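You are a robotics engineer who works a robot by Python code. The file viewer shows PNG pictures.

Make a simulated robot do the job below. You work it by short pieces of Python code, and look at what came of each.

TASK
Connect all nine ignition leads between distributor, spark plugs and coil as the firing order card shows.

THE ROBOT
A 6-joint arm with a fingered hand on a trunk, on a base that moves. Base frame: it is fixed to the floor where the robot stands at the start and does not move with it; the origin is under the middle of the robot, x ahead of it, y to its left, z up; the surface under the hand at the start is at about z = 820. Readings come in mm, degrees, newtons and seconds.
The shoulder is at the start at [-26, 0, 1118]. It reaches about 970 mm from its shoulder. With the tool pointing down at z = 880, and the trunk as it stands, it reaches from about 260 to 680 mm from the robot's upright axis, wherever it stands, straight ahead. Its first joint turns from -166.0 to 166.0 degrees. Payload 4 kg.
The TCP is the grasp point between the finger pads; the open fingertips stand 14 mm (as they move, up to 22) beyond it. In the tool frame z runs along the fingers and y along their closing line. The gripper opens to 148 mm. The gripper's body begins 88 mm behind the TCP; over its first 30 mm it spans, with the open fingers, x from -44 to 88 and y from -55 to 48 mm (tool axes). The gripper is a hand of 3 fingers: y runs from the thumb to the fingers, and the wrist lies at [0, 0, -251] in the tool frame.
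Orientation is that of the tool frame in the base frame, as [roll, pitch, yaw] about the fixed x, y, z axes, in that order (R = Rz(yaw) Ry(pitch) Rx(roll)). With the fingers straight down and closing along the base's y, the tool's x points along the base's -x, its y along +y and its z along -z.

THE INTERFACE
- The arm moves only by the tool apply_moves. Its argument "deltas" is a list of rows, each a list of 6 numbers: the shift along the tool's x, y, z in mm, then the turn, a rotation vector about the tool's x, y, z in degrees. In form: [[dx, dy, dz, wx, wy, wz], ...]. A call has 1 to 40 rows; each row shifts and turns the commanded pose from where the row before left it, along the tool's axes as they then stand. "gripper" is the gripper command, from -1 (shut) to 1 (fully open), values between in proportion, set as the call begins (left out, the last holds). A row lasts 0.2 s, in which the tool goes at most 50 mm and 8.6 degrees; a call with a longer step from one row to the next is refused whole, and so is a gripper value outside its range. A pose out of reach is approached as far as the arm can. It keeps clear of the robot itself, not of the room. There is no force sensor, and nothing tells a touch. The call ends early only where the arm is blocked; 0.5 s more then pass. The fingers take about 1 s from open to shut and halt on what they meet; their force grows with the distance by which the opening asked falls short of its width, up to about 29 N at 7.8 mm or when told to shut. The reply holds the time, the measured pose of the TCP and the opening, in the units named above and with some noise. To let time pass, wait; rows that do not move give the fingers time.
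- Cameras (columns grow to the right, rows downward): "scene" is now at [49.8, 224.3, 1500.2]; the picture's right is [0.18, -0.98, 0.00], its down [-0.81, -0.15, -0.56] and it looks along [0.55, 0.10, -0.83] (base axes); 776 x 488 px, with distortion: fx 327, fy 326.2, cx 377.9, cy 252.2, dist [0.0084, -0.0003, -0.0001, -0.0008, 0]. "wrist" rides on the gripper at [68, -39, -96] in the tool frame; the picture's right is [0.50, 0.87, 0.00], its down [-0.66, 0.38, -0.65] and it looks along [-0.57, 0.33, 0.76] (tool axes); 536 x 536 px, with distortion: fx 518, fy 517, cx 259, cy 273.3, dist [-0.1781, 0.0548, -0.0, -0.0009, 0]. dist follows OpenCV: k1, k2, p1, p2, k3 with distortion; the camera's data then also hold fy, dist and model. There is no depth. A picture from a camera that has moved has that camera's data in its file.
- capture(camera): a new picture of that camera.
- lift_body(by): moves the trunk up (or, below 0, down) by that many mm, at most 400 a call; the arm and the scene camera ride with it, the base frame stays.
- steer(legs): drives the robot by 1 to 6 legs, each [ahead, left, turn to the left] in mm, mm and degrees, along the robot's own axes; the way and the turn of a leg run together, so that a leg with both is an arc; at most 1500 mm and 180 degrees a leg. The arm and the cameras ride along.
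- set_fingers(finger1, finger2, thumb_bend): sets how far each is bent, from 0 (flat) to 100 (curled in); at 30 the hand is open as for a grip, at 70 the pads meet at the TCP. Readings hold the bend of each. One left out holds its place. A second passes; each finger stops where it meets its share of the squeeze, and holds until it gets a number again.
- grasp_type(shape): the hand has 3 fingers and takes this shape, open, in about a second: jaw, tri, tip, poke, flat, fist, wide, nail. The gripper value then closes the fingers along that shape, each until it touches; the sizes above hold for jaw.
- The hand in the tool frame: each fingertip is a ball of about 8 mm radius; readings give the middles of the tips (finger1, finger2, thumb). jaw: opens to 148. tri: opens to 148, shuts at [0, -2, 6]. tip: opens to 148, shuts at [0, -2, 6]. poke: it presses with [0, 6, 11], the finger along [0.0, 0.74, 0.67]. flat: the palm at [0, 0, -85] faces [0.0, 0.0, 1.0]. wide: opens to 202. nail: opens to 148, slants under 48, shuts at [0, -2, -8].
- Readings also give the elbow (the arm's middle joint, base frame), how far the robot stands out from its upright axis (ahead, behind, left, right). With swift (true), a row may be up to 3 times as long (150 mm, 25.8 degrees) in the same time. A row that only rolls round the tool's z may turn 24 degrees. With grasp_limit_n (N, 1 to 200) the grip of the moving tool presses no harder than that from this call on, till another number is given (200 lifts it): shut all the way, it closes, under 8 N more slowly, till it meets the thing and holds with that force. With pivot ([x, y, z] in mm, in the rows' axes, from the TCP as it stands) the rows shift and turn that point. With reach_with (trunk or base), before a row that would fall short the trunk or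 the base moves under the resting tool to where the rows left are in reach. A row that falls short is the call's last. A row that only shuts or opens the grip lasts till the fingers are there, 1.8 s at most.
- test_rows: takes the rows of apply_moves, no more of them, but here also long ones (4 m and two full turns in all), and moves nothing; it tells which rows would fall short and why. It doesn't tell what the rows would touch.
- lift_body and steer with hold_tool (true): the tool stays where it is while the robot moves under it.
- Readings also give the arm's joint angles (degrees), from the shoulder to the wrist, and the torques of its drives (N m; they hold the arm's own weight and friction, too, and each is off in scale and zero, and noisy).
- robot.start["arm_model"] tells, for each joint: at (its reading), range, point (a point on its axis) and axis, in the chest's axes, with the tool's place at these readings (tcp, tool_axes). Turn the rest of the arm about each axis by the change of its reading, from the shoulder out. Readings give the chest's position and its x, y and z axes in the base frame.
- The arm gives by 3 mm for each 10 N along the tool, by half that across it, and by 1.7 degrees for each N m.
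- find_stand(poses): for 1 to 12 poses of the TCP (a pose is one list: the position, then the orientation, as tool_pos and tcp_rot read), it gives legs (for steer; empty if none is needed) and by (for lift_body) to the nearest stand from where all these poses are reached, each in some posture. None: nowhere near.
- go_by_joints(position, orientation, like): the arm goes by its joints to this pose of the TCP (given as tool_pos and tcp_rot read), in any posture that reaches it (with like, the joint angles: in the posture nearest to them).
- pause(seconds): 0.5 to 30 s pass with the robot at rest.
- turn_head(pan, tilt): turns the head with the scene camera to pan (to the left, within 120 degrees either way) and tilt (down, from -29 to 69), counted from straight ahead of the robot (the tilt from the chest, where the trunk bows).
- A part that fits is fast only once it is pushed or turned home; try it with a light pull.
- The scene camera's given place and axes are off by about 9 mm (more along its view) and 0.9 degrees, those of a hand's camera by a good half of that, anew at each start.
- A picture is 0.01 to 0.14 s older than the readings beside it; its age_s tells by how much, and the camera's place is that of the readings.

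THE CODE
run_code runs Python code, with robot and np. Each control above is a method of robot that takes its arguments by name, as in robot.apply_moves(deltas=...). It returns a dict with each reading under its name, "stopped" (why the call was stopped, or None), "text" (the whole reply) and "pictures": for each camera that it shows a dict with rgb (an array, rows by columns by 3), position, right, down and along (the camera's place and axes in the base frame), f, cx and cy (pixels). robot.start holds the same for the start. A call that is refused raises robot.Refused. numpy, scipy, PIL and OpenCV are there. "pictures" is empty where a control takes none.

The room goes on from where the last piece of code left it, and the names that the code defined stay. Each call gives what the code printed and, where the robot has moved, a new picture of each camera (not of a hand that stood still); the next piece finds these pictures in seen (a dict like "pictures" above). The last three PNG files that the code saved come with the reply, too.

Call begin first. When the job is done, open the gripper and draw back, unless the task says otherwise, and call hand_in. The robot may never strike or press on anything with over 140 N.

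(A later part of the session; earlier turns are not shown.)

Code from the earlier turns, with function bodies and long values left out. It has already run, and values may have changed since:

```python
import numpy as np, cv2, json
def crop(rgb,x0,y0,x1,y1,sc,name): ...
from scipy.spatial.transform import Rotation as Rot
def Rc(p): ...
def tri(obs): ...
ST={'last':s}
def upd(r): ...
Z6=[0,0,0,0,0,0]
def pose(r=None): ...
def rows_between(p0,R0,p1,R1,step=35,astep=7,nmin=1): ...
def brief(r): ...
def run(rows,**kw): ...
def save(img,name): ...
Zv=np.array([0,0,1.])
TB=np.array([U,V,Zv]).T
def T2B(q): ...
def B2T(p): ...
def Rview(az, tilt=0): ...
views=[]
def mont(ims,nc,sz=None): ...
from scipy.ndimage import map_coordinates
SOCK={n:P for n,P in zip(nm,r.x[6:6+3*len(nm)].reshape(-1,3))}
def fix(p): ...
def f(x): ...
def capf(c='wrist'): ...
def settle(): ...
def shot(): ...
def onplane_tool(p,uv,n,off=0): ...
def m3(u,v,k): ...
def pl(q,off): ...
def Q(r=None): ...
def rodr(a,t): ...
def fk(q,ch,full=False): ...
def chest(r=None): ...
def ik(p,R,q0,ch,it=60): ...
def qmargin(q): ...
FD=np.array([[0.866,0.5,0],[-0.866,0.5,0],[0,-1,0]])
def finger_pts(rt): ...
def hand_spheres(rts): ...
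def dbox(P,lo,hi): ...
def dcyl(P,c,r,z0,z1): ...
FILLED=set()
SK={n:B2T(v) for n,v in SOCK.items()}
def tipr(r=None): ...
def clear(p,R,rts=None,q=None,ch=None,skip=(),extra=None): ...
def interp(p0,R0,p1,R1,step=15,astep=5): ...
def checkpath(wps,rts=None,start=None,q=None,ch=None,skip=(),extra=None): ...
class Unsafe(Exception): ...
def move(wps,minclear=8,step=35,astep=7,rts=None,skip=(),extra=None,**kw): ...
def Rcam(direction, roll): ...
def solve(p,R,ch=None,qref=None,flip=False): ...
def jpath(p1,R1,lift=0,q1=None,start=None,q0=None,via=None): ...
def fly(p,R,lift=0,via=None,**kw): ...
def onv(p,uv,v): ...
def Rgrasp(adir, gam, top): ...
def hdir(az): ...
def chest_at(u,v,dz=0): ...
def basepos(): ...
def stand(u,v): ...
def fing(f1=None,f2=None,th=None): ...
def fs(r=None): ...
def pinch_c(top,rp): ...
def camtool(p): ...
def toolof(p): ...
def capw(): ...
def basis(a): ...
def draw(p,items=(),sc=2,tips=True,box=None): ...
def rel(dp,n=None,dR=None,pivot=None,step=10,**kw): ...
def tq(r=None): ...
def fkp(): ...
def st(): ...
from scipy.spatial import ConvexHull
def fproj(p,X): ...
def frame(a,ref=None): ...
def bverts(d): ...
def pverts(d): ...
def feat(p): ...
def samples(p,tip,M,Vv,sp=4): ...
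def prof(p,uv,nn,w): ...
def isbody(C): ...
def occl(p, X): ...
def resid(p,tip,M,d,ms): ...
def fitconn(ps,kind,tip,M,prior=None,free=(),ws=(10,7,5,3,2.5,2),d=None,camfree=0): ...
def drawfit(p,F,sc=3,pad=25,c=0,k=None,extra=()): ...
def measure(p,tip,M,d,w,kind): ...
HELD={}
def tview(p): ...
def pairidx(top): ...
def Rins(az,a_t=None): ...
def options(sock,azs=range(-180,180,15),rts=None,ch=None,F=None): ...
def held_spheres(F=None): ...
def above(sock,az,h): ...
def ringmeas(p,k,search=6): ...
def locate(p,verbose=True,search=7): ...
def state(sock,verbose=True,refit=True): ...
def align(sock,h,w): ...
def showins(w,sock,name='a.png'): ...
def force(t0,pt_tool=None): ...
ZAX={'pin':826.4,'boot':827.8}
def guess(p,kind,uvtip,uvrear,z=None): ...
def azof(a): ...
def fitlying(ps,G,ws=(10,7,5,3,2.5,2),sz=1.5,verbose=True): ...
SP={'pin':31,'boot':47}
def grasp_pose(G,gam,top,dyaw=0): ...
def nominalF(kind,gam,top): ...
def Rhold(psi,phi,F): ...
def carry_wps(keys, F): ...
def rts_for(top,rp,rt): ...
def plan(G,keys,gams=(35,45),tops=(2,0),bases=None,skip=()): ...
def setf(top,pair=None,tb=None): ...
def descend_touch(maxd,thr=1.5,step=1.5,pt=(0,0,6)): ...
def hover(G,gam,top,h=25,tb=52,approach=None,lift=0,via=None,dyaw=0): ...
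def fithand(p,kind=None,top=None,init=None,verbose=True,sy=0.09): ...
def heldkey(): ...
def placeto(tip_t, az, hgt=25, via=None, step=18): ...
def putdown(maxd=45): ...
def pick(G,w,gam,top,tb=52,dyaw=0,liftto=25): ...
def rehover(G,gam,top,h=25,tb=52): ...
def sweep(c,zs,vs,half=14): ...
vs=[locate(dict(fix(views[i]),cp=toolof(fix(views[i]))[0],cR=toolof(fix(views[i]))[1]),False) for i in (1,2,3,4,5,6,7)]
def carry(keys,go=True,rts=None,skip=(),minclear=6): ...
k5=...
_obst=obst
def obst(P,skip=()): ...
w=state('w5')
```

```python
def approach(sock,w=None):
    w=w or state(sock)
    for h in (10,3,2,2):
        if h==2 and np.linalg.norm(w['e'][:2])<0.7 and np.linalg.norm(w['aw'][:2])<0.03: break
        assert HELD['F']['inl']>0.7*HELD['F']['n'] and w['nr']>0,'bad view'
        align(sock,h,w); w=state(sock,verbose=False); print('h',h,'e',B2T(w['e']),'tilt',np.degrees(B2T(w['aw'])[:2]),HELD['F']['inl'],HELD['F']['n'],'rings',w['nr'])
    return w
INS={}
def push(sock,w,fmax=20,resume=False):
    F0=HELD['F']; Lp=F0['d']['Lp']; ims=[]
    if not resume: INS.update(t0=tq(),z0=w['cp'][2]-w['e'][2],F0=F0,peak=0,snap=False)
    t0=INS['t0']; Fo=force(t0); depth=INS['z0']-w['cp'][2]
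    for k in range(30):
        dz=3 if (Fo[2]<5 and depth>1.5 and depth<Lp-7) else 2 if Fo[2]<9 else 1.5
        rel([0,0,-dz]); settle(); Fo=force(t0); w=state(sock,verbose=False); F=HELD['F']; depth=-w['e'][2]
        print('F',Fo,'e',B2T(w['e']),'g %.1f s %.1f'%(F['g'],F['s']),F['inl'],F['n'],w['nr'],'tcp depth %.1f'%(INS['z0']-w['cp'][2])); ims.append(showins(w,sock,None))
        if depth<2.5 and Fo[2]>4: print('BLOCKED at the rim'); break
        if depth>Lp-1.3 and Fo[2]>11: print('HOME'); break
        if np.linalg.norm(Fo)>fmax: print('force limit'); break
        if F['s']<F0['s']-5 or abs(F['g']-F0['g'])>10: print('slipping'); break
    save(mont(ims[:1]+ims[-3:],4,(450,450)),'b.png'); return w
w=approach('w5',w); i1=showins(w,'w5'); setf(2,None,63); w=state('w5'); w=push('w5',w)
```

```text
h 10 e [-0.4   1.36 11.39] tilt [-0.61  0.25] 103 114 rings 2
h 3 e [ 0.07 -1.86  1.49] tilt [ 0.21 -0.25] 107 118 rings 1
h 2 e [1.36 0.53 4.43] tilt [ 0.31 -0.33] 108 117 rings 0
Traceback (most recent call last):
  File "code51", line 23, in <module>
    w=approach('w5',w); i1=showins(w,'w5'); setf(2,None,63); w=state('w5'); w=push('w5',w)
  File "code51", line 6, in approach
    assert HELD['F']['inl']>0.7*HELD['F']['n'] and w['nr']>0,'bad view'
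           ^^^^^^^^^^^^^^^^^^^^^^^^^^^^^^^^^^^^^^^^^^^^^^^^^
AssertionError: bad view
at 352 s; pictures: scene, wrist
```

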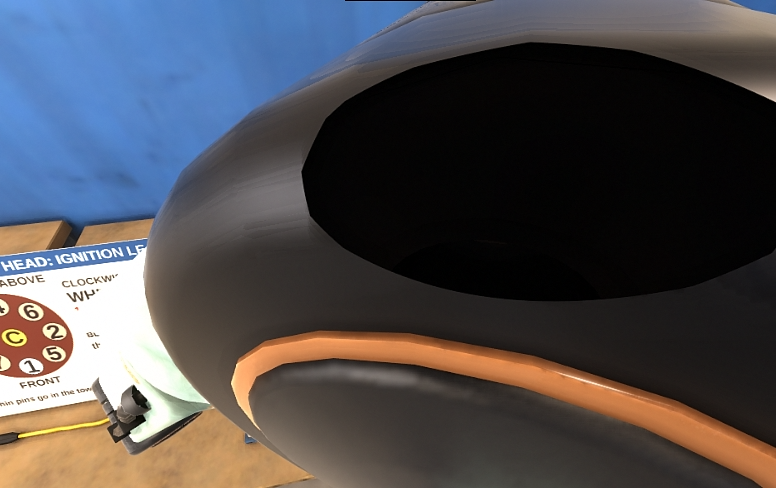

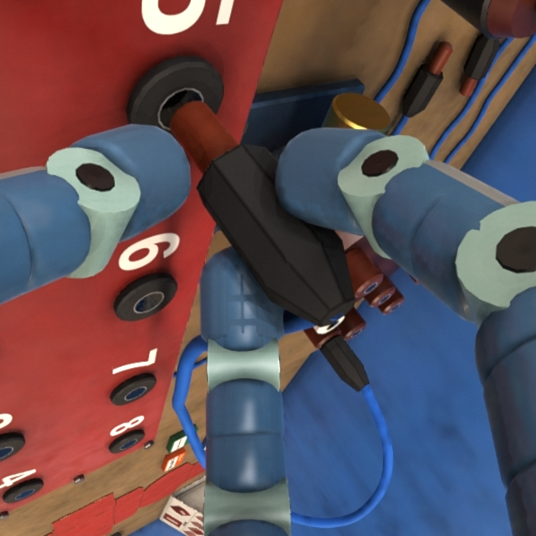

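```python
def ringmeas(p,k,search=6,dbg=False):
    X=SOCK[k]; rad=7.1 if k[0]=='w' else 4.65; g=p['rgb'].astype(np.float32)[:,:,1:].mean(2); g=cv2.GaussianBlur(g,(0,0),0.5)
    a=np.linspace(0,2*np.pi,48,endpoint=False); c=np.c_[np.cos(a),np.sin(a),0*a]
    if (X-p['position'])@p['along']<40: return None
    Xc=(X-p['position'])@Rc(p)
    if np.linalg.norm(Xc[:2]/Xc[2])>0.72: return None
    c0=fproj(p,X[None])[0]; o=fproj(p,X+c*rad); tg=np.roll(o,-1,0)-np.roll(o,1,0); nn=np.c_[tg[:,1],-tg[:,0]]; nn/=np.linalg.norm(nn,axis=1)[:,None]; nn*=np.sign(((o-c0)*nn).sum(1))[:,None]
    wpx=np.maximum(2.0,((fproj(p,X+c*(rad+1.1))-o)*nn).sum(1))[:,None]
    if k=='t1': o=fproj(p,X+c*4.05); wpx=wpx*0+1.5
    O=[o-nn*wpx,o,o+nn*wpx]
    if np.linalg.norm(o-c0,axis=1).min()<3.5: return None
    vis=~occl(p,X+c*rad*1.1)&(O[2]>3).all(1)&(O[2]<532).all(1)
    if 'F' in HELD and 'tips' in p:
        F=HELD['F']; q=tview(p)
        for Vv in (bverts(F['d']),pverts(F['d'])):
            uv=fproj(q,Vv@F['M'].T+F['tip']); h=uv[ConvexHull(uv).vertices].astype(np.float32)
            vis&=np.array([cv2.pointPolygonTest(h,(float(x),float(y)),True)<-3 for x,y in o])
    if vis.mean()<0.4: return None
    O=[x[vis] for x in O]
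    def sc(D):
        v=[map_coordinates(g,[(x[None]+D[:,None])[...,1],(x[None]+D[:,None])[...,0]],order=1,mode='nearest') for x in O]
        e=(v[2]-v[0])*0.4 if k=='t1' else np.minimum(v[1]-v[0],v[1]-v[2])
        return np.clip(e,-15,90).mean(1),e
    D=np.mgrid[-search:search+.1:0.75,-search:search+.1:0.75].reshape(2,-1).T; s_,e=sc(D); b=D[s_.argmax()]
    D=b+np.mgrid[-.75:.76:.125,-.75:.76:.125].reshape(2,-1).T; s_,e=sc(D); i=s_.argmax()
    if dbg: print(k,D[i],s_[i],(e[i]>3).mean(),vis.mean())
    if s_[i]<(25 if k=='t1' else 7) or (e[i]>3).mean()<0.65: return None
    return c0+D[i]
w=capw()
for k in SOCK: ringmeas(w,k,9,True)
_locate=locate
def locate(p,verbose=True,search=9): return _locate(p,verbose,search)
for i in range(3): w=state('w5'); print(B2T(w['cp']),B2T(fkp()),B2T(pose()[0]))
showins(w,'w5')
```

```text
w5 [6.62 2.5 ] 31.00587 0.78125 0.6666666666666666
w6 [4.25 0.12] 24.070847 0.7916666666666666 1.0
w7 [ 2.88 -0.62] 17.669683 0.9375 1.0
locate ['w5', 'w6', 'w7'] shift [-1.81  0.91 -0.52] res 0.23
in hand: tip [ -0.91 -21.51  46.14] gam 37.9 yaw -0.0 s 46.3 off [-1.1   2.16] n 117 106 rms 0.53
tip-sock (u,v,z) [-0.5   1.35  3.91] tilt [ 0.27 -0.45]
[446.46 337.6  977.52] [446.83 337.53 978.33] [447.53 338.73 977.4 ]
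locate ['w5', 'w6', 'w7'] shift [-1.81  0.91 -0.52] res 0.23
in hand: tip [ -0.91 -21.5   46.15] gam 37.9 yaw -0.0 s 46.3 off [-1.11  2.18] n 116 105 rms 0.52
tip-sock (u,v,z) [-0.47  1.35  3.9 ] tilt [ 0.28 -0.44]
[446.46 337.6  977.52] [446.83 337.53 978.33] [447.53 338.73 977.4 ]
locate ['w5', 'w6', 'w7'] shift [-1.81  0.91 -0.52] res 0.23
in hand: tip [ -0.92 -21.51  46.15] gam 37.9 yaw -0.0 s 46.3 off [-1.11  2.19] n 117 107 rms 0.53
tip-sock (u,v,z) [-0.49  1.34  3.9 ] tilt [ 0.25 -0.45]
[446.46 337.6  977.52] [446.83 337.53 978.33] [447.53 338.73 977.4 ]
at 352 s; pictures: a.png
```

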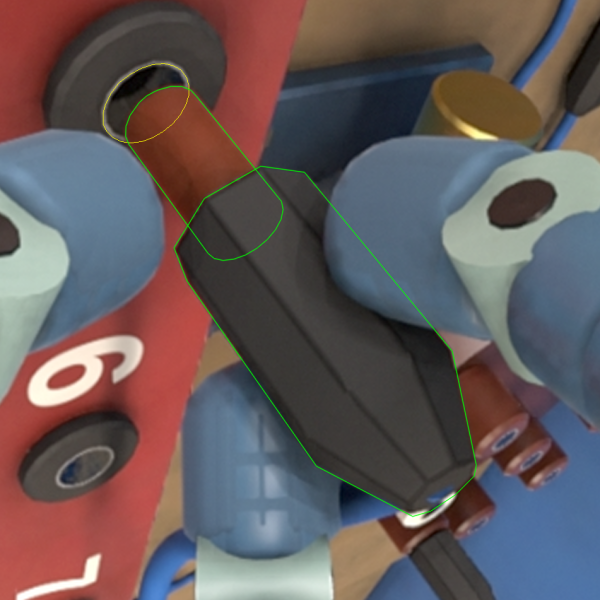

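```python
def approach(sock,w=None,hs=(10,3,2.5,2.5,2.5)):
    w=w or state(sock)
    for h in hs:
        if h<3 and np.linalg.norm(w['e'][:2])<0.8 and np.linalg.norm(w['aw'][:2])<0.03 and w['e'][2]<4.5: break
        assert HELD['F']['inl']>0.7*HELD['F']['n'] and w['nr']>0,'bad view'
        if h<3: w['e']=w['e']*[0.8,0.8,1]
        align(sock,h,w); w=state(sock,verbose=False); print('h',h,'e',B2T(w['e']),'tilt',np.degrees(B2T(w['aw'])[:2]),HELD['F']['inl'],HELD['F']['n'],'rings',w['nr'])
    return w
w=approach('w5',w,hs=(2.5,2.5)); i1=showins(w,'w5'); setf(2,None,63); w=state('w5'); w=push('w5',w)
```

```text
h 2.5 e [-0.29  0.27  2.19] tilt [0.3  0.16] 107 118 rings 4
locate ['w3', 'w5', 'w6', 'w7'] shift [-0.48  0.16 -0.15] res 0.77
in hand: tip [ -0.79 -21.52  46.13] gam 37.9 yaw 0.1 s 46.3 off [-1.07  2.14] n 95 89 rms 0.51
tip-sock (u,v,z) [-0.29  0.1   2.12] tilt [0.41 0.04]
F [ 0.17  0.   -0.22] e [-0.9   0.68 -1.1 ] g 39.6 s 46.4 79 97 3 tcp depth 0.9
F [ 0.21 -0.07 -0.25] e [-0.09 -0.05 -2.63] g 39.1 s 46.4 83 97 3 tcp depth 2.5
F [ 0.32 -0.11 -0.38] e [ 1.84 -2.   -4.67] g 34.2 s 45.9 91 98 3 tcp depth 5.3
F [0.19 0.1  0.07] e [ 3.36 -4.48 -6.6 ] g 30.0 s 44.8 85 97 3 tcp depth 8.6
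F [-0.03 -0.04  3.12] e [  1.31  -1.81 -10.57] g 37.3 s 45.7 81 92 2 tcp depth 11.3
F [ 0.18 -0.02  2.87] e [  1.54  -2.27 -12.65] g 37.2 s 45.9 75 88 2 tcp depth 13.4
F [ 0.04 -0.11  2.82] e [  0.7   -1.01 -14.85] g 37.8 s 44.9 72 87 2 tcp depth 16.5
F [ 0.05 -0.2   4.93] e [  1.56  -2.98 -16.49] g 36.6 s 45.6 59 65 2 tcp depth 18.0
F [-0.13  0.03  8.13] e [  3.11  -4.68 -17.61] g 35.2 s 44.8 74 85 2 tcp depth 20.1
F [0.24 0.45 9.85] e [  4.03  -5.16 -18.1 ] g 34.4 s 44.7 72 85 2 tcp depth 21.7
F [-1.34 -0.11 10.26] e [  3.74  -5.35 -19.63] g 32.7 s 44.3 66 81 1 tcp depth 23.8
F [-0.75 -0.25  9.2 ] e [  3.8   -5.34 -19.86] g 31.5 s 43.9 66 75 1 tcp depth 24.4
F [-0.23  0.75  8.68] e [  0.95  -1.58 -22.96] g 37.6 s 44.4 57 62 1 tcp depth 26.6
F [-0.31  0.15  8.72] e [ -0.56   0.68 -24.33] g 38.7 s 44.3 55 60 1 tcp depth 28.0
F [-0.59 -0.27 12.39] e [ -0.79   0.91 -24.75] g 39.3 s 43.8 54 59 1 tcp depth 28.9
HOME
at 369 s; pictures: scene, wrist, a.png, b.png
```

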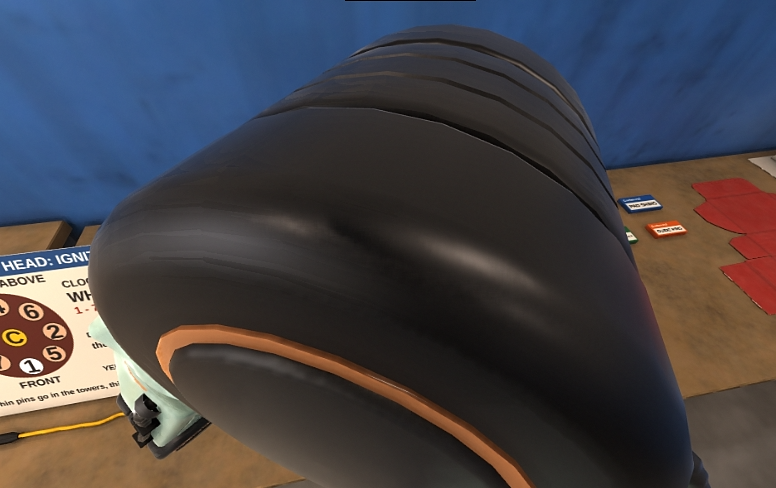

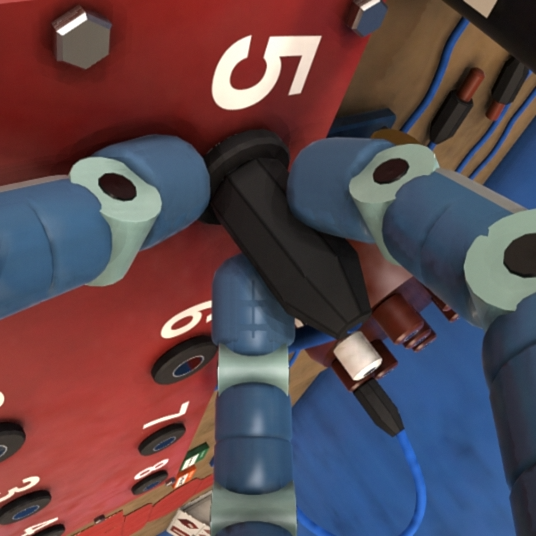

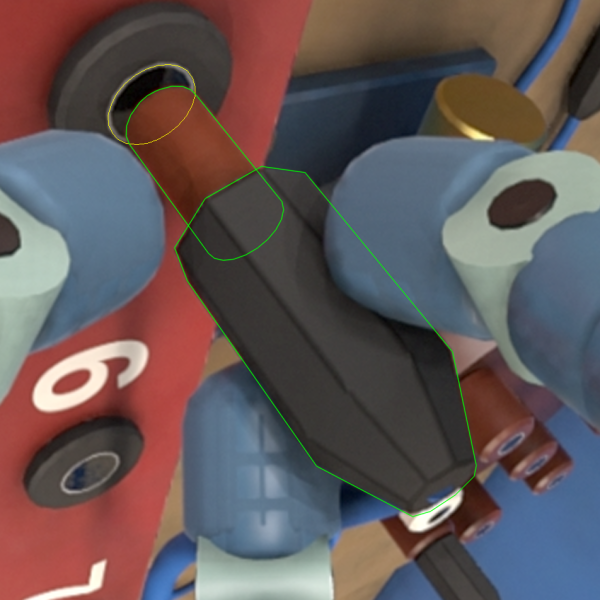

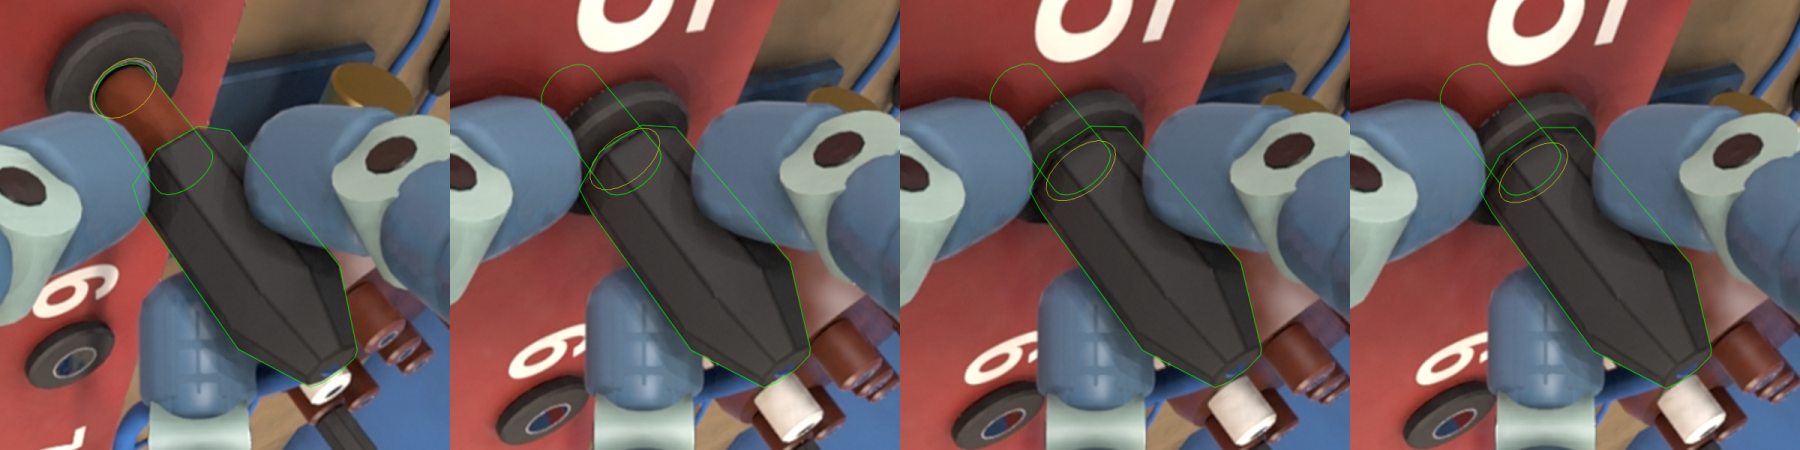

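```python
_measure3=measure
def measure(p,tip,M,d,w,kind):
    res=_measure3(p,tip,M,d,w,kind)
    if 'cut' in p:
        n_,c_=p['cut']; part,i,j,t,nn,tg,n=res[1]; Vv=pverts(d); X=(Vv[i]*(1-t)+Vv[j]*t)@M.T+tip; ok=X@n_>c_
        res[1]=(part,i[ok],j[ok],t[ok],nn[ok],tg[ok],n)
    return res
def state_in(sock):
    # held connector while it is in the socket: its axis is the socket's
    w=locate(capw(),False); q=tview(w); up=w['cR'].T@Zv; S=w['cR'].T@(SOCK[sock]-w['cp']); q['cut']=(up,S@up+2.5); F0=HELD['F']; aref=INS['F0']['a']
    def prior(t,M):
        v=S-t; v=v-M[:,2]*(v@M[:,2]); return np.r_[(M[:,2]-aref)/0.03,v/1.0]
    F=fitconn([q],F0['kind'],F0['tip'],F0['M'],prior=prior,ws=(6,4,3,2.5,2)); top=HELD['top']; f=FD[top]; mid=w['tips'][pairidx(top)].mean(0)
    F['g']=float(np.degrees(np.arctan2(F['a']@f,F['a'][2]))); F['s']=float((F['tip']-mid)@F['a']); F['q']=q; HELD['F']=F
    w['tipw']=w['cp']+w['cR']@F['tip']; w['aw']=w['cR']@F['a']; w['e']=w['tipw']-SOCK[sock]; return w
def push(sock,w,fmax=21,resume=False):
    F0=HELD['F']; Lp=F0['d']['Lp']; ims=[]; log=[]
    if not resume: INS.update(t0=tq(),z0=w['cp'][2]-w['e'][2],F0=F0)
    F0=INS['F0']; t0=INS['t0']; Fo=force(t0); depth=-w['e'][2]; INS['home']=False
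    for k in range(30):
        dz=3 if (Fo[2]<5 and depth>1.5 and depth<Lp-7) else 2 if Fo[2]<9 else 1.5
        rel([0,0,-dz]); settle(); Fo=force(t0); w=state_in(sock) if depth>-1.5 else state(sock,verbose=False); F=HELD['F']; depth=-w['e'][2]
        log.append('%.1f:%.1fN(%.1f)'%(depth,Fo[2],np.linalg.norm(Fo[:2]))); ims.append(showins(w,sock,None))
        if depth<2.5 and Fo[2]>4: print('BLOCKED at the rim'); break
        if depth>Lp-1.1 and Fo[2]>12: print('HOME'); INS['home']=True; break
        if np.linalg.norm(Fo)>fmax: print('force limit'); break
        if F['s']<F0['s']-5 or abs(F['g']-F0['g'])>10: print('slipping'); break
    print(' '.join(log)); print('F',Fo,'e',B2T(w['e']),'g %.1f s %.1f'%(F['g'],F['s']),F['inl'],F['n'],'rings',w['nr']); fs()
    save(mont(ims[:1]+ims[len(ims)//2:len(ims)//2+1]+ims[-2:],4,(450,450)),'b.png'); return w
def pulltest(sock):
    t0=INS['t0']; Fo=force(t0); log=[]; Lp=HELD['F']['d']['Lp']
    for k in range(10):
        rel([0,0,float(np.clip((Fo[2]+4.5)/2.6,1,3.5))]); settle(); Fo=force(t0); w=state_in(sock); log.append('%.1f:%.1fN'%(-w['e'][2],Fo[2]))
        if Fo[2]<-3.6 or -w['e'][2]<Lp-2.5: break
    ok=Fo[2]<-3.6 and -w['e'][2]>Lp-1.6
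    for k in range(6):
        rel([0,0,-float(np.clip((5-Fo[2])/2.6,1,3))]); settle(); Fo=force(t0)
        if Fo[2]>3: break
    w=state_in(sock); print('pull',' '.join(log),'holds' if ok else 'NOT FAST','| now %.1f:%.1fN'%(-w['e'][2],Fo[2])); return ok
def guarded(dp,n,pt=(0,0,-30),lim=2.5):
    t0=tq()
    for k in range(n):
        rel(np.array(dp)/n); settle(); Fo=force(t0,pt)
        if np.linalg.norm(Fo)>lim+0.012*np.linalg.norm(dp)*(k+1)/n: print('DRAG',k,Fo); return False
    return True
def release(sock,up=24,back=90):
    top=HELD['top']; kind=HELD['kind']; rel([0,0,1.2]); setf(top,61.5 if kind=='pin' else 60,None); settle(); FILLED.add(sock); HELD.pop('F'); p,R=pose()
    if not guarded(Zv*up,3): return False
    setf(top,60,60)
    return guarded(-R[:,2]*back,int(back/12))
fs(); ok=pulltest('w5')
if ok: print(release('w5'))
```

```text
bend [65.0, 64.0, 63.0] r [16.79 17.23 20.7 ] z [8.3 8.7 5.9] side [-0.11  0.36  0.6 ] gap 17.0
pull 24.8:5.9N 24.8:1.1N 24.5:-3.5N 24.5:-5.1N holds | now 25.0:3.7N
True
at 391 s; pictures: scene, wrist
```

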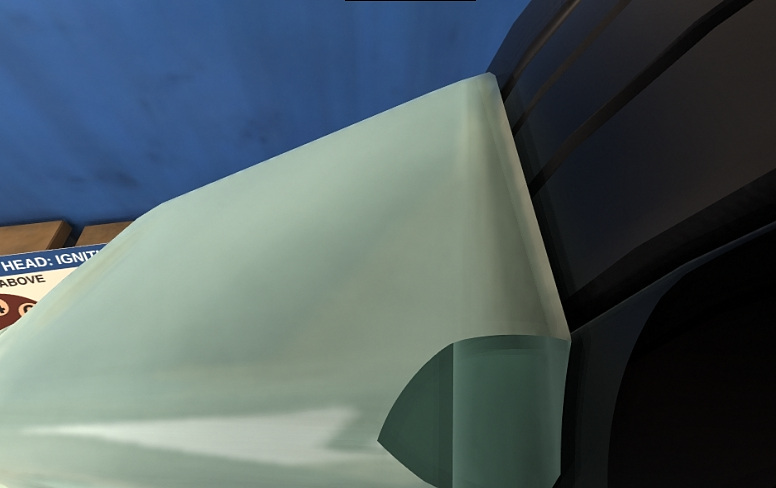

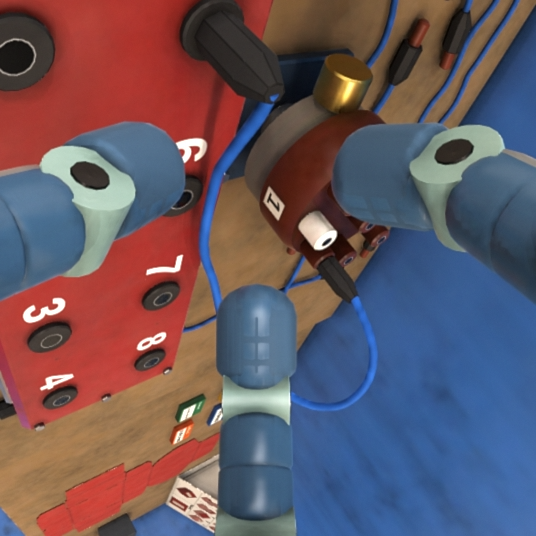

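```python
r=ST['last']; print(r['text']); c,cR=chest(); hc=cR.T@(np.array(seen['scene']['position'])-c); print('cam in chest',hc, cR.T@seen['scene']['along'])
_,_,pts,_=fk(Q(),chest(),True); print([cR.T@(x-c) for x in pts])
HEADC=hc-40*(cR.T@seen['scene']['along'])
def headdist(q,ch):
    _,_,pts,_=fk(q,ch,True); H=ch[0]+ch[1]@HEADC; best=1e9
    for a,b in ((pts[1],pts[2]),(pts[2],pts[3]),(pts[3],pts[4])):
        t=np.clip((H-a)@(b-a)/((b-a)@(b-a)),0,1); best=min(best,np.linalg.norm(H-a-t*(b-a)))
    return best
p,R=pose(); w=jpath(T2B([430,120,1180]),Rview(150,0)); q=Q(); o=[headdist(q,chest())]
for pp,RR in w: q,_=ik(pp,RR,q,chest()); o.append(headdist(q,chest()))
print(np.array(o))
```

```text
time: 390.9
tool_pos: [304.5, 436.4, 1041.6]
tcp_rot: [142.1, -0.3, 83.2]
finger_gap: 31.1
shape: fingers
bend: [60.0, 60.0, 60.0]
fingertips: [[22.1, 13.4, 5.9], [-23.6, 13.0, 6.7], [0.3, -26.7, 5.7]]
joint angles: [-69.3, 15.0, 0.0, 118.0, -55.9, 59.2, 125.9]
joint torques: [-1.25, -13.06, -0.06, -6.46, -0.49, 0.4, -0.01]
elbow: [147.2, 186.5, 1457.3]
trunk travel left (down, up): [-267.0, 49.0]
robot x, y, heading: [105.6, 50.1, 13.3]
stands out: [320.0, 283.0, 460.0, 260.0]
chest position: [52.1, 34.3, 1121.1]
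chest axes: [[0.9636, 0.2278, -0.1399], [-0.2301, 0.9732, 0.0], [0.1361, 0.0322, 0.9902]]
head pan, tilt: [-10.0, 52.1]
cam in chest [ 55.52 195.78 395.47] [ 0.71 -0.11 -0.7 ]
[array([  30.01,   -0.  , -167.51]), array([30., -0., -0.]), array([ 77.14, 124.98, 351.82]), array([114.93, 224.91, 304.21]), array([175.69, 385.71, 143.88]), array([223.4 , 371.15,  94.77])]
[113.59 117.37 121.93 127.52 134.41 142.71 152.32 162.88 173.77 184.17 193.13]
at 391 s; pictures: none, as the robot has not moved
```

```python
move(w); 
_clear=clear
def clear(p,R,rts=None,q=None,ch=None,skip=(),extra=None):
    c=_clear(p,R,rts,q,ch,skip,extra)
    if q is not None and 'head' not in skip: c=min(c,(round(float(headdist(q,ch))-150,1),'head',-1))
    return c
def overview(uvz=(430,-40,1200),az=200,pan=-20):
    fly(T2B(uvz),Rview(az,0)); upd(robot.grasp_type(shape='jaw')); run([Z6]*2,gripper=1); upd(robot.turn_head(pan=pan,tilt=52)); settle()
    s_=capf('scene'); crop(s_['rgb'],130,150,530,420,3.5,'a.png'); return s_,capw()
sc_,w=overview()
```

```text
time: 391.7
tool_pos: [309.0, 426.0, 1048.7]
tcp_rot: [143.9, 3.3, 84.2]
finger_gap: 31.1
shape: fingers
bend: [60.0, 60.0, 60.0]
fingertips: [[22.1, 13.4, 5.9], [-23.6, 13.0, 6.7], [0.3, -26.7, 5.7]]
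joint angles: [-67.9, 13.7, 0.0, 117.3, -52.6, 60.4, 119.1]
joint torques: [-1.51, -12.67, -0.24, -6.95, -0.5, 0.46, 0.02]
elbow: [148.5, 178.5, 1461.9]
out of reach, approached as far as the arm can: row 2 (row 2: the arm would meet the robot's body; short by 13.0 mm and 4.0 degrees)
joints allow a turn about the tool's z of: [50.0, 0.0]
trunk travel left (down, up): [-267.0, 49.0]
robot x, y, heading: [105.6, 50.1, 13.3]
stands out: [322.0, 283.0, 450.0, 260.0]
chest position: [52.0, 34.5, 1121.1]
chest axes: [[0.9636, 0.2278, -0.1399], [-0.2301, 0.9732, -0.0002], [0.1361, 0.0323, 0.9902]]
head pan, tilt: [-10.0, 52.1]
Traceback (most recent call last):
  File "code56", line 2, in <module>
    move(w);
    ~~~~^^^
  File "code19", line 73, in move
    if 'out of reach' in r['text'] or r['stopped']: print(r['text']); raise Unsafe('fell short')
                                                                      ^^^^^^^^^^^^^^^^^^^^^^^^^^
Unsafe: fell short
at 392 s; pictures: scene, wrist
```

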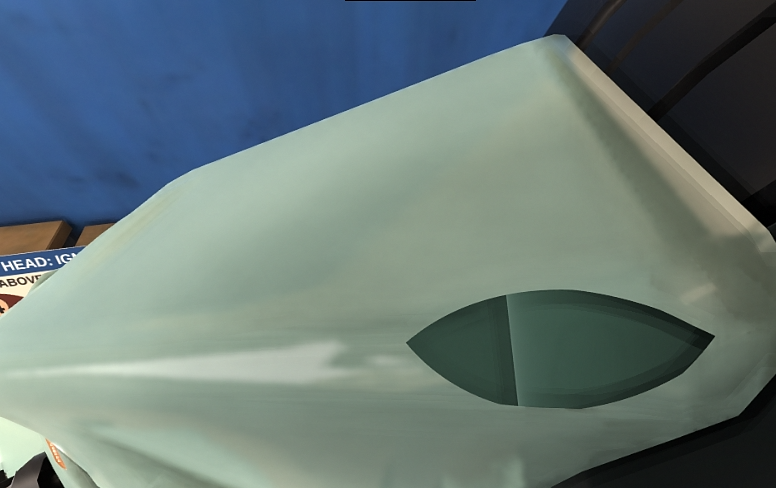

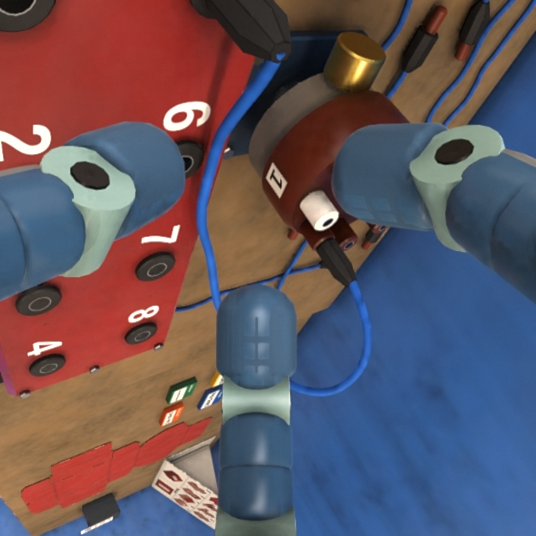

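```python
r=upd(robot.steer(legs=[[-30,170,0]],hold_tool=True)); print(r['text']); print(headdist(Q(),chest()))
```

```text
time: 392.1
tool_pos: [309.0, 426.0, 1048.7]
tcp_rot: [143.9, 3.3, 84.2]
finger_gap: 31.1
shape: fingers
bend: [60.0, 60.0, 60.0]
fingertips: [[22.1, 13.4, 5.9], [-23.6, 13.0, 6.7], [0.3, -26.7, 5.7]]
joint angles: [-67.9, 13.8, 0.0, 117.3, -52.6, 60.4, 119.2]
joint torques: [-1.32, -12.81, -0.17, -6.66, -0.5, 0.41, 0.0]
elbow: [148.5, 178.5, 1461.9]
trunk travel left (down, up): [-267.0, 49.0]
robot x, y, heading: [105.6, 50.1, 13.3]
stands out: [322.0, 283.0, 450.0, 260.0]
chest position: [52.1, 34.4, 1121.1]
chest axes: [[0.9636, 0.2278, -0.1399], [-0.2301, 0.9732, 0.0], [0.1361, 0.0322, 0.9902]]
head pan, tilt: [-10.0, 52.1]
cut short: leg 1
115.74212748401486
at 392 s; pictures: scene, wrist
```

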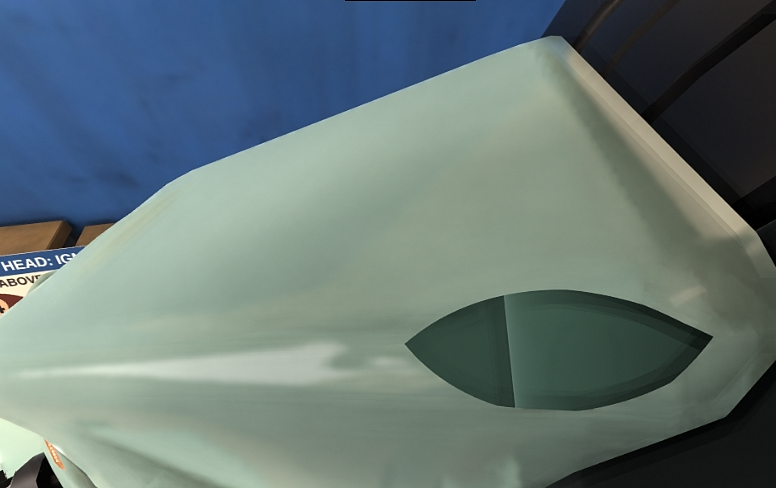

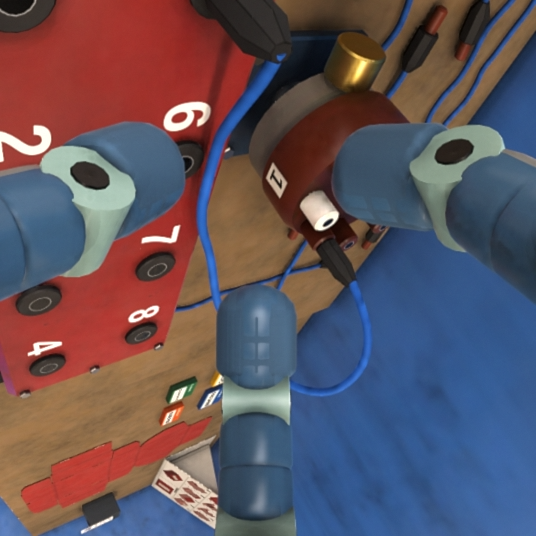

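```python
def qpath(qs):
    q0=Q(); w=[]; ch=chest(); p,R=pose(); pf,Rf=fk(q0,ch)
    for q1 in qs:
        q1=np.array(q1,float); n=int(max(1,np.ceil(np.abs(q1-q0).max()/3)))
        for k in range(1,n+1):
            a,b=fk(q0+(q1-q0)*k/n,ch); w.append((a+p-pf,b))
        q0=q1
    return w
def trows(w):
    p0,R0=pose(); rows=[]
    for p1,R1 in w: rows+=rows_between(p0,R0,p1,R1,300,90); p0,R0=p1,R1
    return robot.test_rows(deltas=rows[:40])['text'].split('\n')[0][:300]
q=Q(); cand={}
for i,qs in enumerate([[q+[2,8,-12,0,0,0],q+[40,10,-20,0,0,0]],[q+[0,8,-12,0,0,0],q+[40,10,-20,0,0,0]],[q+[40,0,0,0,0,0]],[q+[6,6,-9,0,0,0],q+[40,10,-20,0,0,0]]]):
    w=qpath(qs); cand[i]=w; print(i,checkpath(w),B2T(w[-1][0]),trows(w))
```

```text
0 {'ok': True, 'qm': 31.2, 'clear': (27.2, 'card', 41), 'q': array([-27.93,  23.63,  97.38, -52.55,  60.48, 119.13]), 'dq': np.float64(1.5)} [ 640.25  120.64 1044.01] every row is in reach
1 {'ok': True, 'qm': 31.2, 'clear': (27.5, 'card', 41), 'q': array([-27.93,  23.63,  97.38, -52.55,  60.48, 119.13]), 'dq': np.float64(1.5)} [ 640.25  120.64 1044.01] every row is in reach
2 {'ok': True, 'qm': 29.6, 'clear': (40.7, 'in_t5', 0), 'q': array([-27.93,  13.61, 117.36, -52.53,  60.5 , 119.1 ]), 'dq': np.float64(1.4)} [ 530.17   63.94 1030.13] every row is in reach
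3 {'ok': True, 'qm': 31.2, 'clear': (34.7, 'card', 41), 'q': array([-27.93,  23.63,  97.38, -52.55,  60.48, 119.13]), 'dq': np.float64(1.5)} [ 640.25  120.64 1044.01] every row is in reach
at 392 s; pictures: scene, wrist
```

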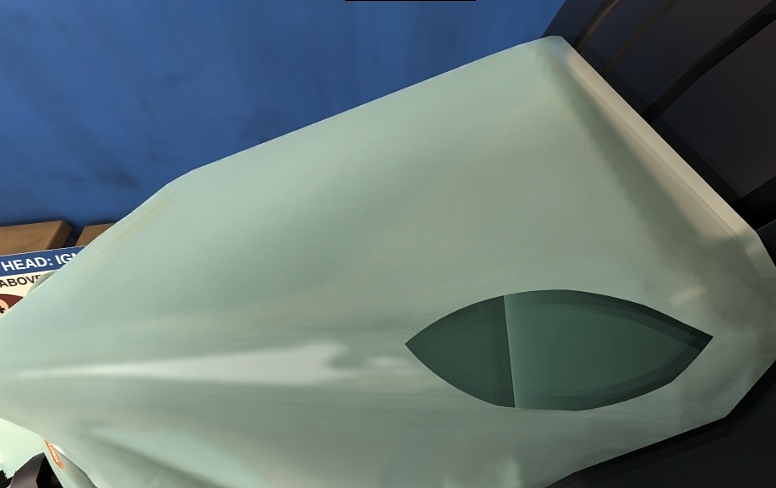

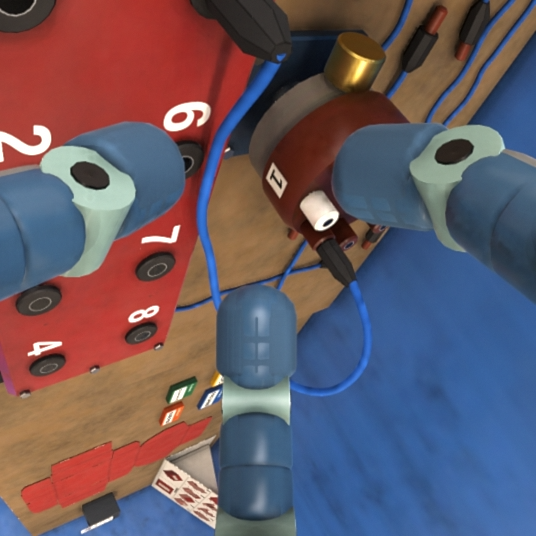

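```python
w=qpath([q+[4,7,-12,0,0,0],q+[10,8,-28,0,8,0],q+[45,4,-36,15,20,-20]]); print(checkpath(w),B2T(w[-1][0]),trows(w))
move(w); brief(ST['last'])
_clear=clear
def clear(p,R,rts=None,q=None,ch=None,skip=(),extra=None):
    c=_clear(p,R,rts,q,ch,skip,extra)
    if q is not None and 'head' not in skip: c=min(c,(round(float(headdist(q,ch))-150,1),'head',-1))
    return c
def overview(uvz=(430,-40,1200),az=200,pan=-20):
    fly(T2B(uvz),Rview(az,0)); upd(robot.grasp_type(shape='jaw')); run([Z6]*2,gripper=1); upd(robot.turn_head(pan=pan,tilt=52)); settle()
    s_=capf('scene'); crop(s_['rgb'],130,150,530,420,3.5,'a.png'); return s_,capw()
sc_,w=overview()
```

```text
{'ok': True, 'qm': 31.2, 'clear': (40.3, 'card', 1), 'q': array([-22.92,  17.67,  81.31, -37.59,  80.51,  99.14]), 'dq': np.float64(1.5)} [ 627.28   80.25 1170.9 ] every row is in reach
t 397.0 pos [592.6, 223.2, 1169.8] rot [146.5, 3.4, 34.6] J [-22.7, 17.8, 0.0, 81.1, -37.2, 80.4, 99.0] stop None
at 406 s; pictures: scene, wrist, a.png
```

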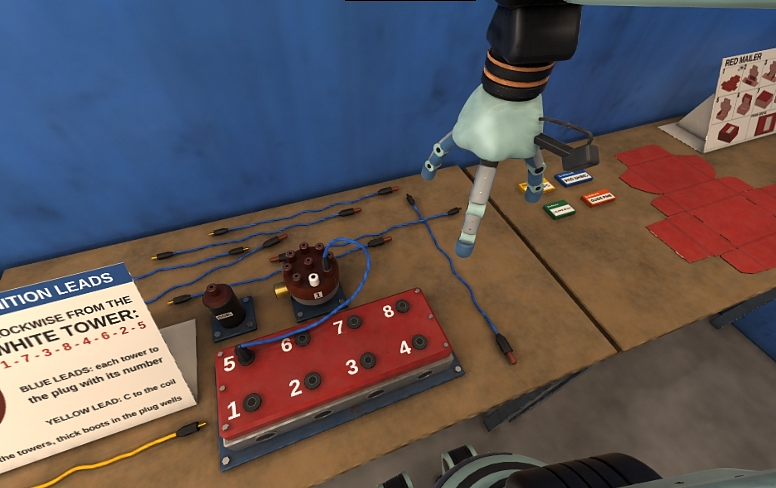

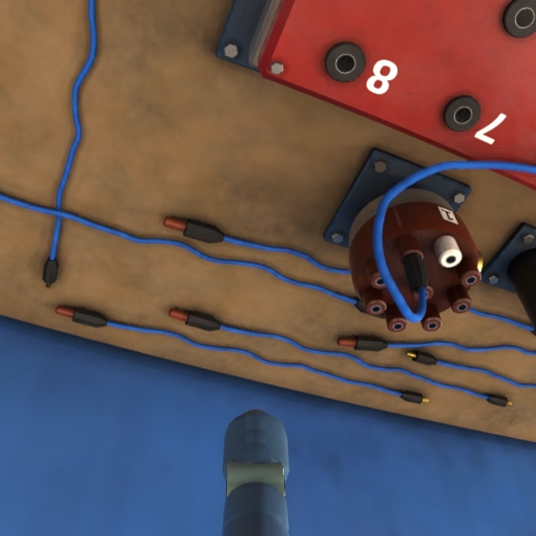

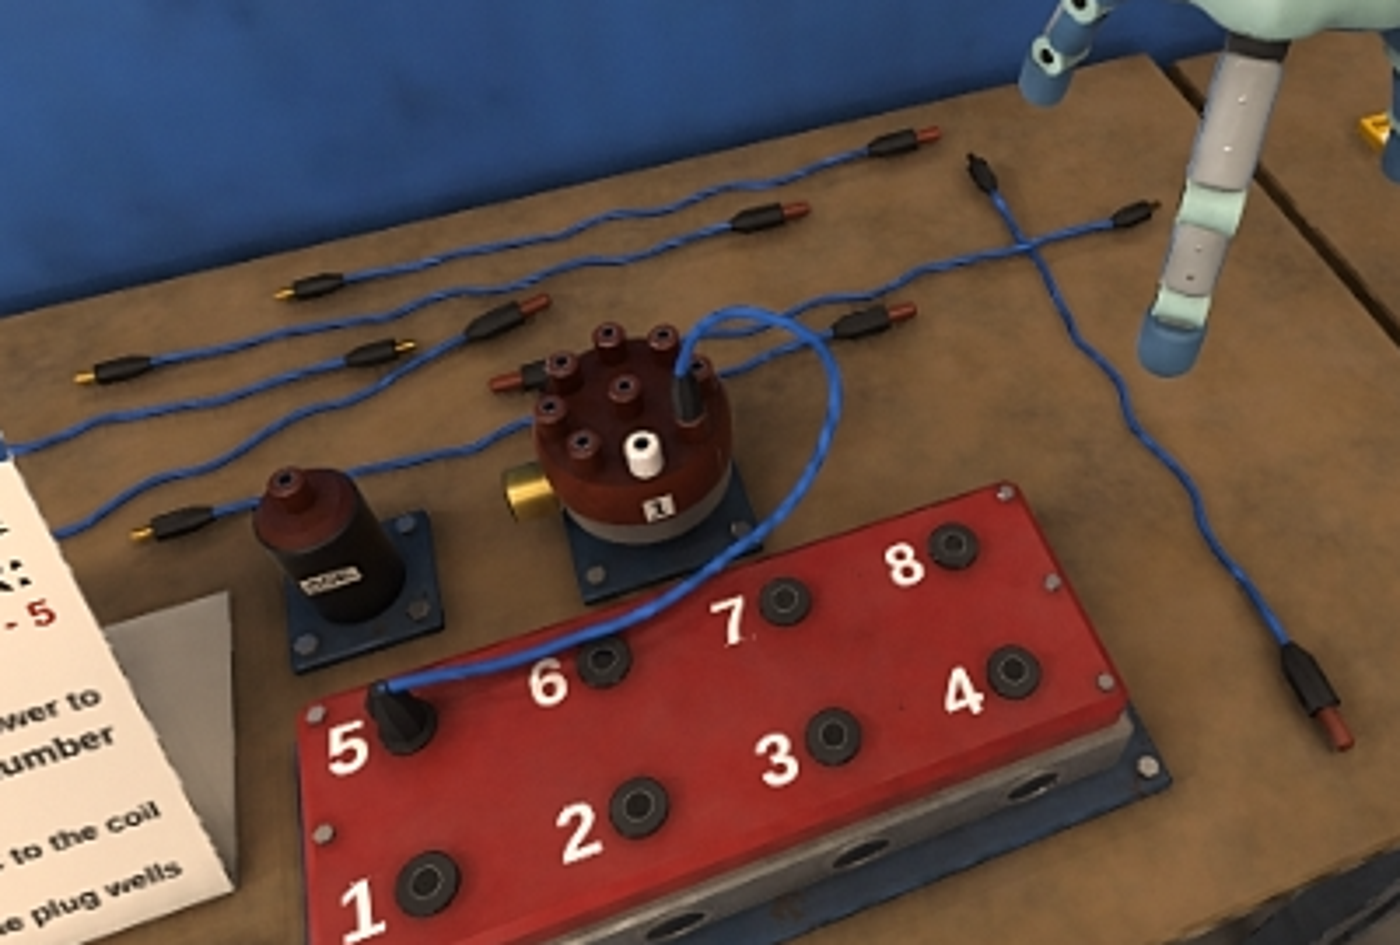

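```python
SP['boot']=49
G8=dict(kind='boot',tip=T2B([295.4,-161.9,827]),a=hdir(179.5),z=ZAX['boot'])
k6=[([300,-130,960],180,25),([350,60,1010],175,65),([420,215,990],170,90),(SK['w6']+[-8,0,22],170,90)]
plan(G8,k6,gams=(38,44),bases=[(-40,50),(20,50),(20,-60),(80,100),(80,200)])
print(B2T(tri([(sc_,(130+830/3.5,150+415/3.5)),(w,(386,200))])[0]))
```

```text
(-40, 50) 38 2 pick [ 19.  63.  63. -13.  96. -15.] (48.3, 'engine', 41) | carry True 16.5 (29.8, 'head', -1) 7.2 [-32.  15. 122. -80.  29. 112.]
(-40, 50) 38 0 pick [  19.   63.   63.  -13.   96. -135.] (53.3, 'plate', 12) | carry True 16.5 (29.8, 'head', -1) 7.2 [-32.  15. 122. -80.  29.  -8.]
(-40, 50) 44 2 pick [ 19.  58.  70. -11.  88. -15.] (50.7, 'engine', 41) | carry True 15.9 (26.9, 'head', -1) 8.7 [-34.  16. 125. -96.  33. 129.]
(-40, 50) 44 0 pick [  19.   58.   70.  -11.   88. -135.] (54.5, 'plate', 12) | carry True 15.9 (26.9, 'head', -1) 8.7 [-34.  16. 125. -96.  33.   9.]
(20, 50) 38 2 pick [ 21.  56.  81. -14.  86. -14.] (48.3, 'engine', 41) | carry True 11.1 (22.5, 'head', -1) 7.6 [-38.  10. 131. -84.  31. 121.]
(20, 50) 38 0 pick [  21.   56.   81.  -14.   86. -134.] (53.3, 'plate', 12) | carry True 11.1 (22.5, 'head', -1) 7.6 [-38.  10. 131. -84.  31.   1.]
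(20, 50) 44 2 pick [ 21.  52.  86. -13.  79. -14.] (50.7, 'engine', 41) | carry True 6.9 (18.6, 'head', -1) 9.1 [-40.  11. 134. -97.  36. 136.]
(20, 50) 44 0 pick [  21.   52.   86.  -13.   79. -134.] (54.5, 'plate', 12) | carry True 6.9 (18.6, 'head', -1) 9.1 [-40.  11. 134. -97.  36.  16.]
(20, -60) 38 2 pick [10. 52. 88. -7. 83. -6.] (48.3, 'engine', 41) | carry True 19.0 (-2.5, 'head', -1) 5.1 [-49.  19. 117. -71.  40. 116.]
(20, -60) 38 0 pick [  10.   52.   88.   -7.   83. -126.] (53.3, 'plate', 12) | carry True 19.0 (-2.5, 'head', -1) 5.1 [-49.  19. 117. -71.  40.  -4.]
(20, -60) 44 2 pick [11. 48. 94. -6. 76. -6.] (50.7, 'engine', 41) | carry True 14.6 (-6.7, 'head', -1) 5.8 [-51.  20. 120. -82.  44. 128.]
(20, -60) 44 0 pick [  11.   48.   94.   -6.   76. -126.] (54.5, 'plate', 12) | carry True 14.7 (-6.7, 'head', -1) 5.8 [-51.  20. 120. -82.  44.   8.]
(80, 100) 38 2 pick [ 28.  53.  89. -19.  79. -17.] (48.3, 'engine', 41) | carry False -0.6 (32.0, 'head', -1) 9.9 [-37.   1. 144. -93.  31. 130.]
(80, 100) 38 0 pick [  28.   53.   89.  -19.   79. -137.] (53.3, 'plate', 12) | carry False -0.6 (32.0, 'head', -1) 9.9 [-37.   1. 144. -93.  31.  10.]
(80, 100) 44 2 pick [ 29.  49.  94. -18.  72. -17.] (50.7, 'engine', 41) | carry False -4.6 (26.7, 'head', -1) 12.3 [ -40.    3.  148. -105.   37.  145.]
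(80, 100) 44 0 pick [  29.   49.   94.  -18.   72. -137.] (54.5, 'plate', 12) | carry False -4.6 (26.7, 'head', -1) 12.3 [ -40.    3.  148. -105.   37.   25.]
(80, 200) 38 2 pick [ 36.  59.  75. -24.  85. -25.] (48.3, 'engine', 41) | carry False -6.5 (34.5, 'head', -1) 21.2 [ -16.   -5.  152. -118.   20.  139.]
(80, 200) 38 0 pick [  36.   59.   75.  -24.   85. -145.] (53.3, 'plate', 12) | carry False -6.4 (34.5, 'head', -1) 21.1 [ -16.   -5.  152. -118.   20.   19.]
(80, 200) 44 2 pick [ 37.  55.  80. -22.  78. -25.] (50.7, 'engine', 41) | carry False -10.6 (28.4, 'head', -1) 41.8 [ -18.   -3.  155. -132.   29.  156.]
(80, 200) 44 0 pick [  37.   55.   80.  -22.   78. -145.] (54.5, 'plate', 12) | carry False -10.6 (28.4, 'head', -1) 41.8 [ -18.   -3.  155. -132.   29.   36.]
[514.76  80.98 992.15]
at 406 s; pictures: none, as the robot has not moved
```

```python
stand(-20,70)
G,w=hover(G8,37,2,via=[T2B([360,-160,1100])]); i1=drawfit(w,G,k=0); save(i1,'a.png')
assert G['inl']>0.8*G['n']
w=pick(G,w,37,2); save(mont([i1,drawfit(HELD['F']['q'],HELD['F'],k=0)],2),'a.png'); print(heldkey())
```

```text
base (array([-18.23,  70.69]), 0.1999999999999993) None
boot tip [ 295.39 -159.93  827.56] az 177.4 pitch -0.1 roll 1 n 114 110 rms 0.34
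touch after 4.8 [ 0.17 -0.4   1.56]
F [0.19 0.24 0.7 ] bend [70.0, 60.0, 52.0] r [ 8.96 24.43 40.3 ] z [ 4.9 11.   6.4] side [0.72 2.68 0.2 ] gap 31.5
in hand: tip [ -4.12 -21.63  44.14] gam 41.5 yaw 4.9 s 46.5 off [-1.07  1.92] n 120 114 rms 0.32
bend [70.0, 59.0, 52.0] r [ 8.96 24.43 40.3 ] z [ 4.9 11.   6.4] side [0.72 2.68 0.2 ] gap 31.6
(array([ 295.68, -162.59,  857.77]), 173.13807107321904, -4.5753649791084054)
at 428 s; pictures: scene, wrist, a.png
```

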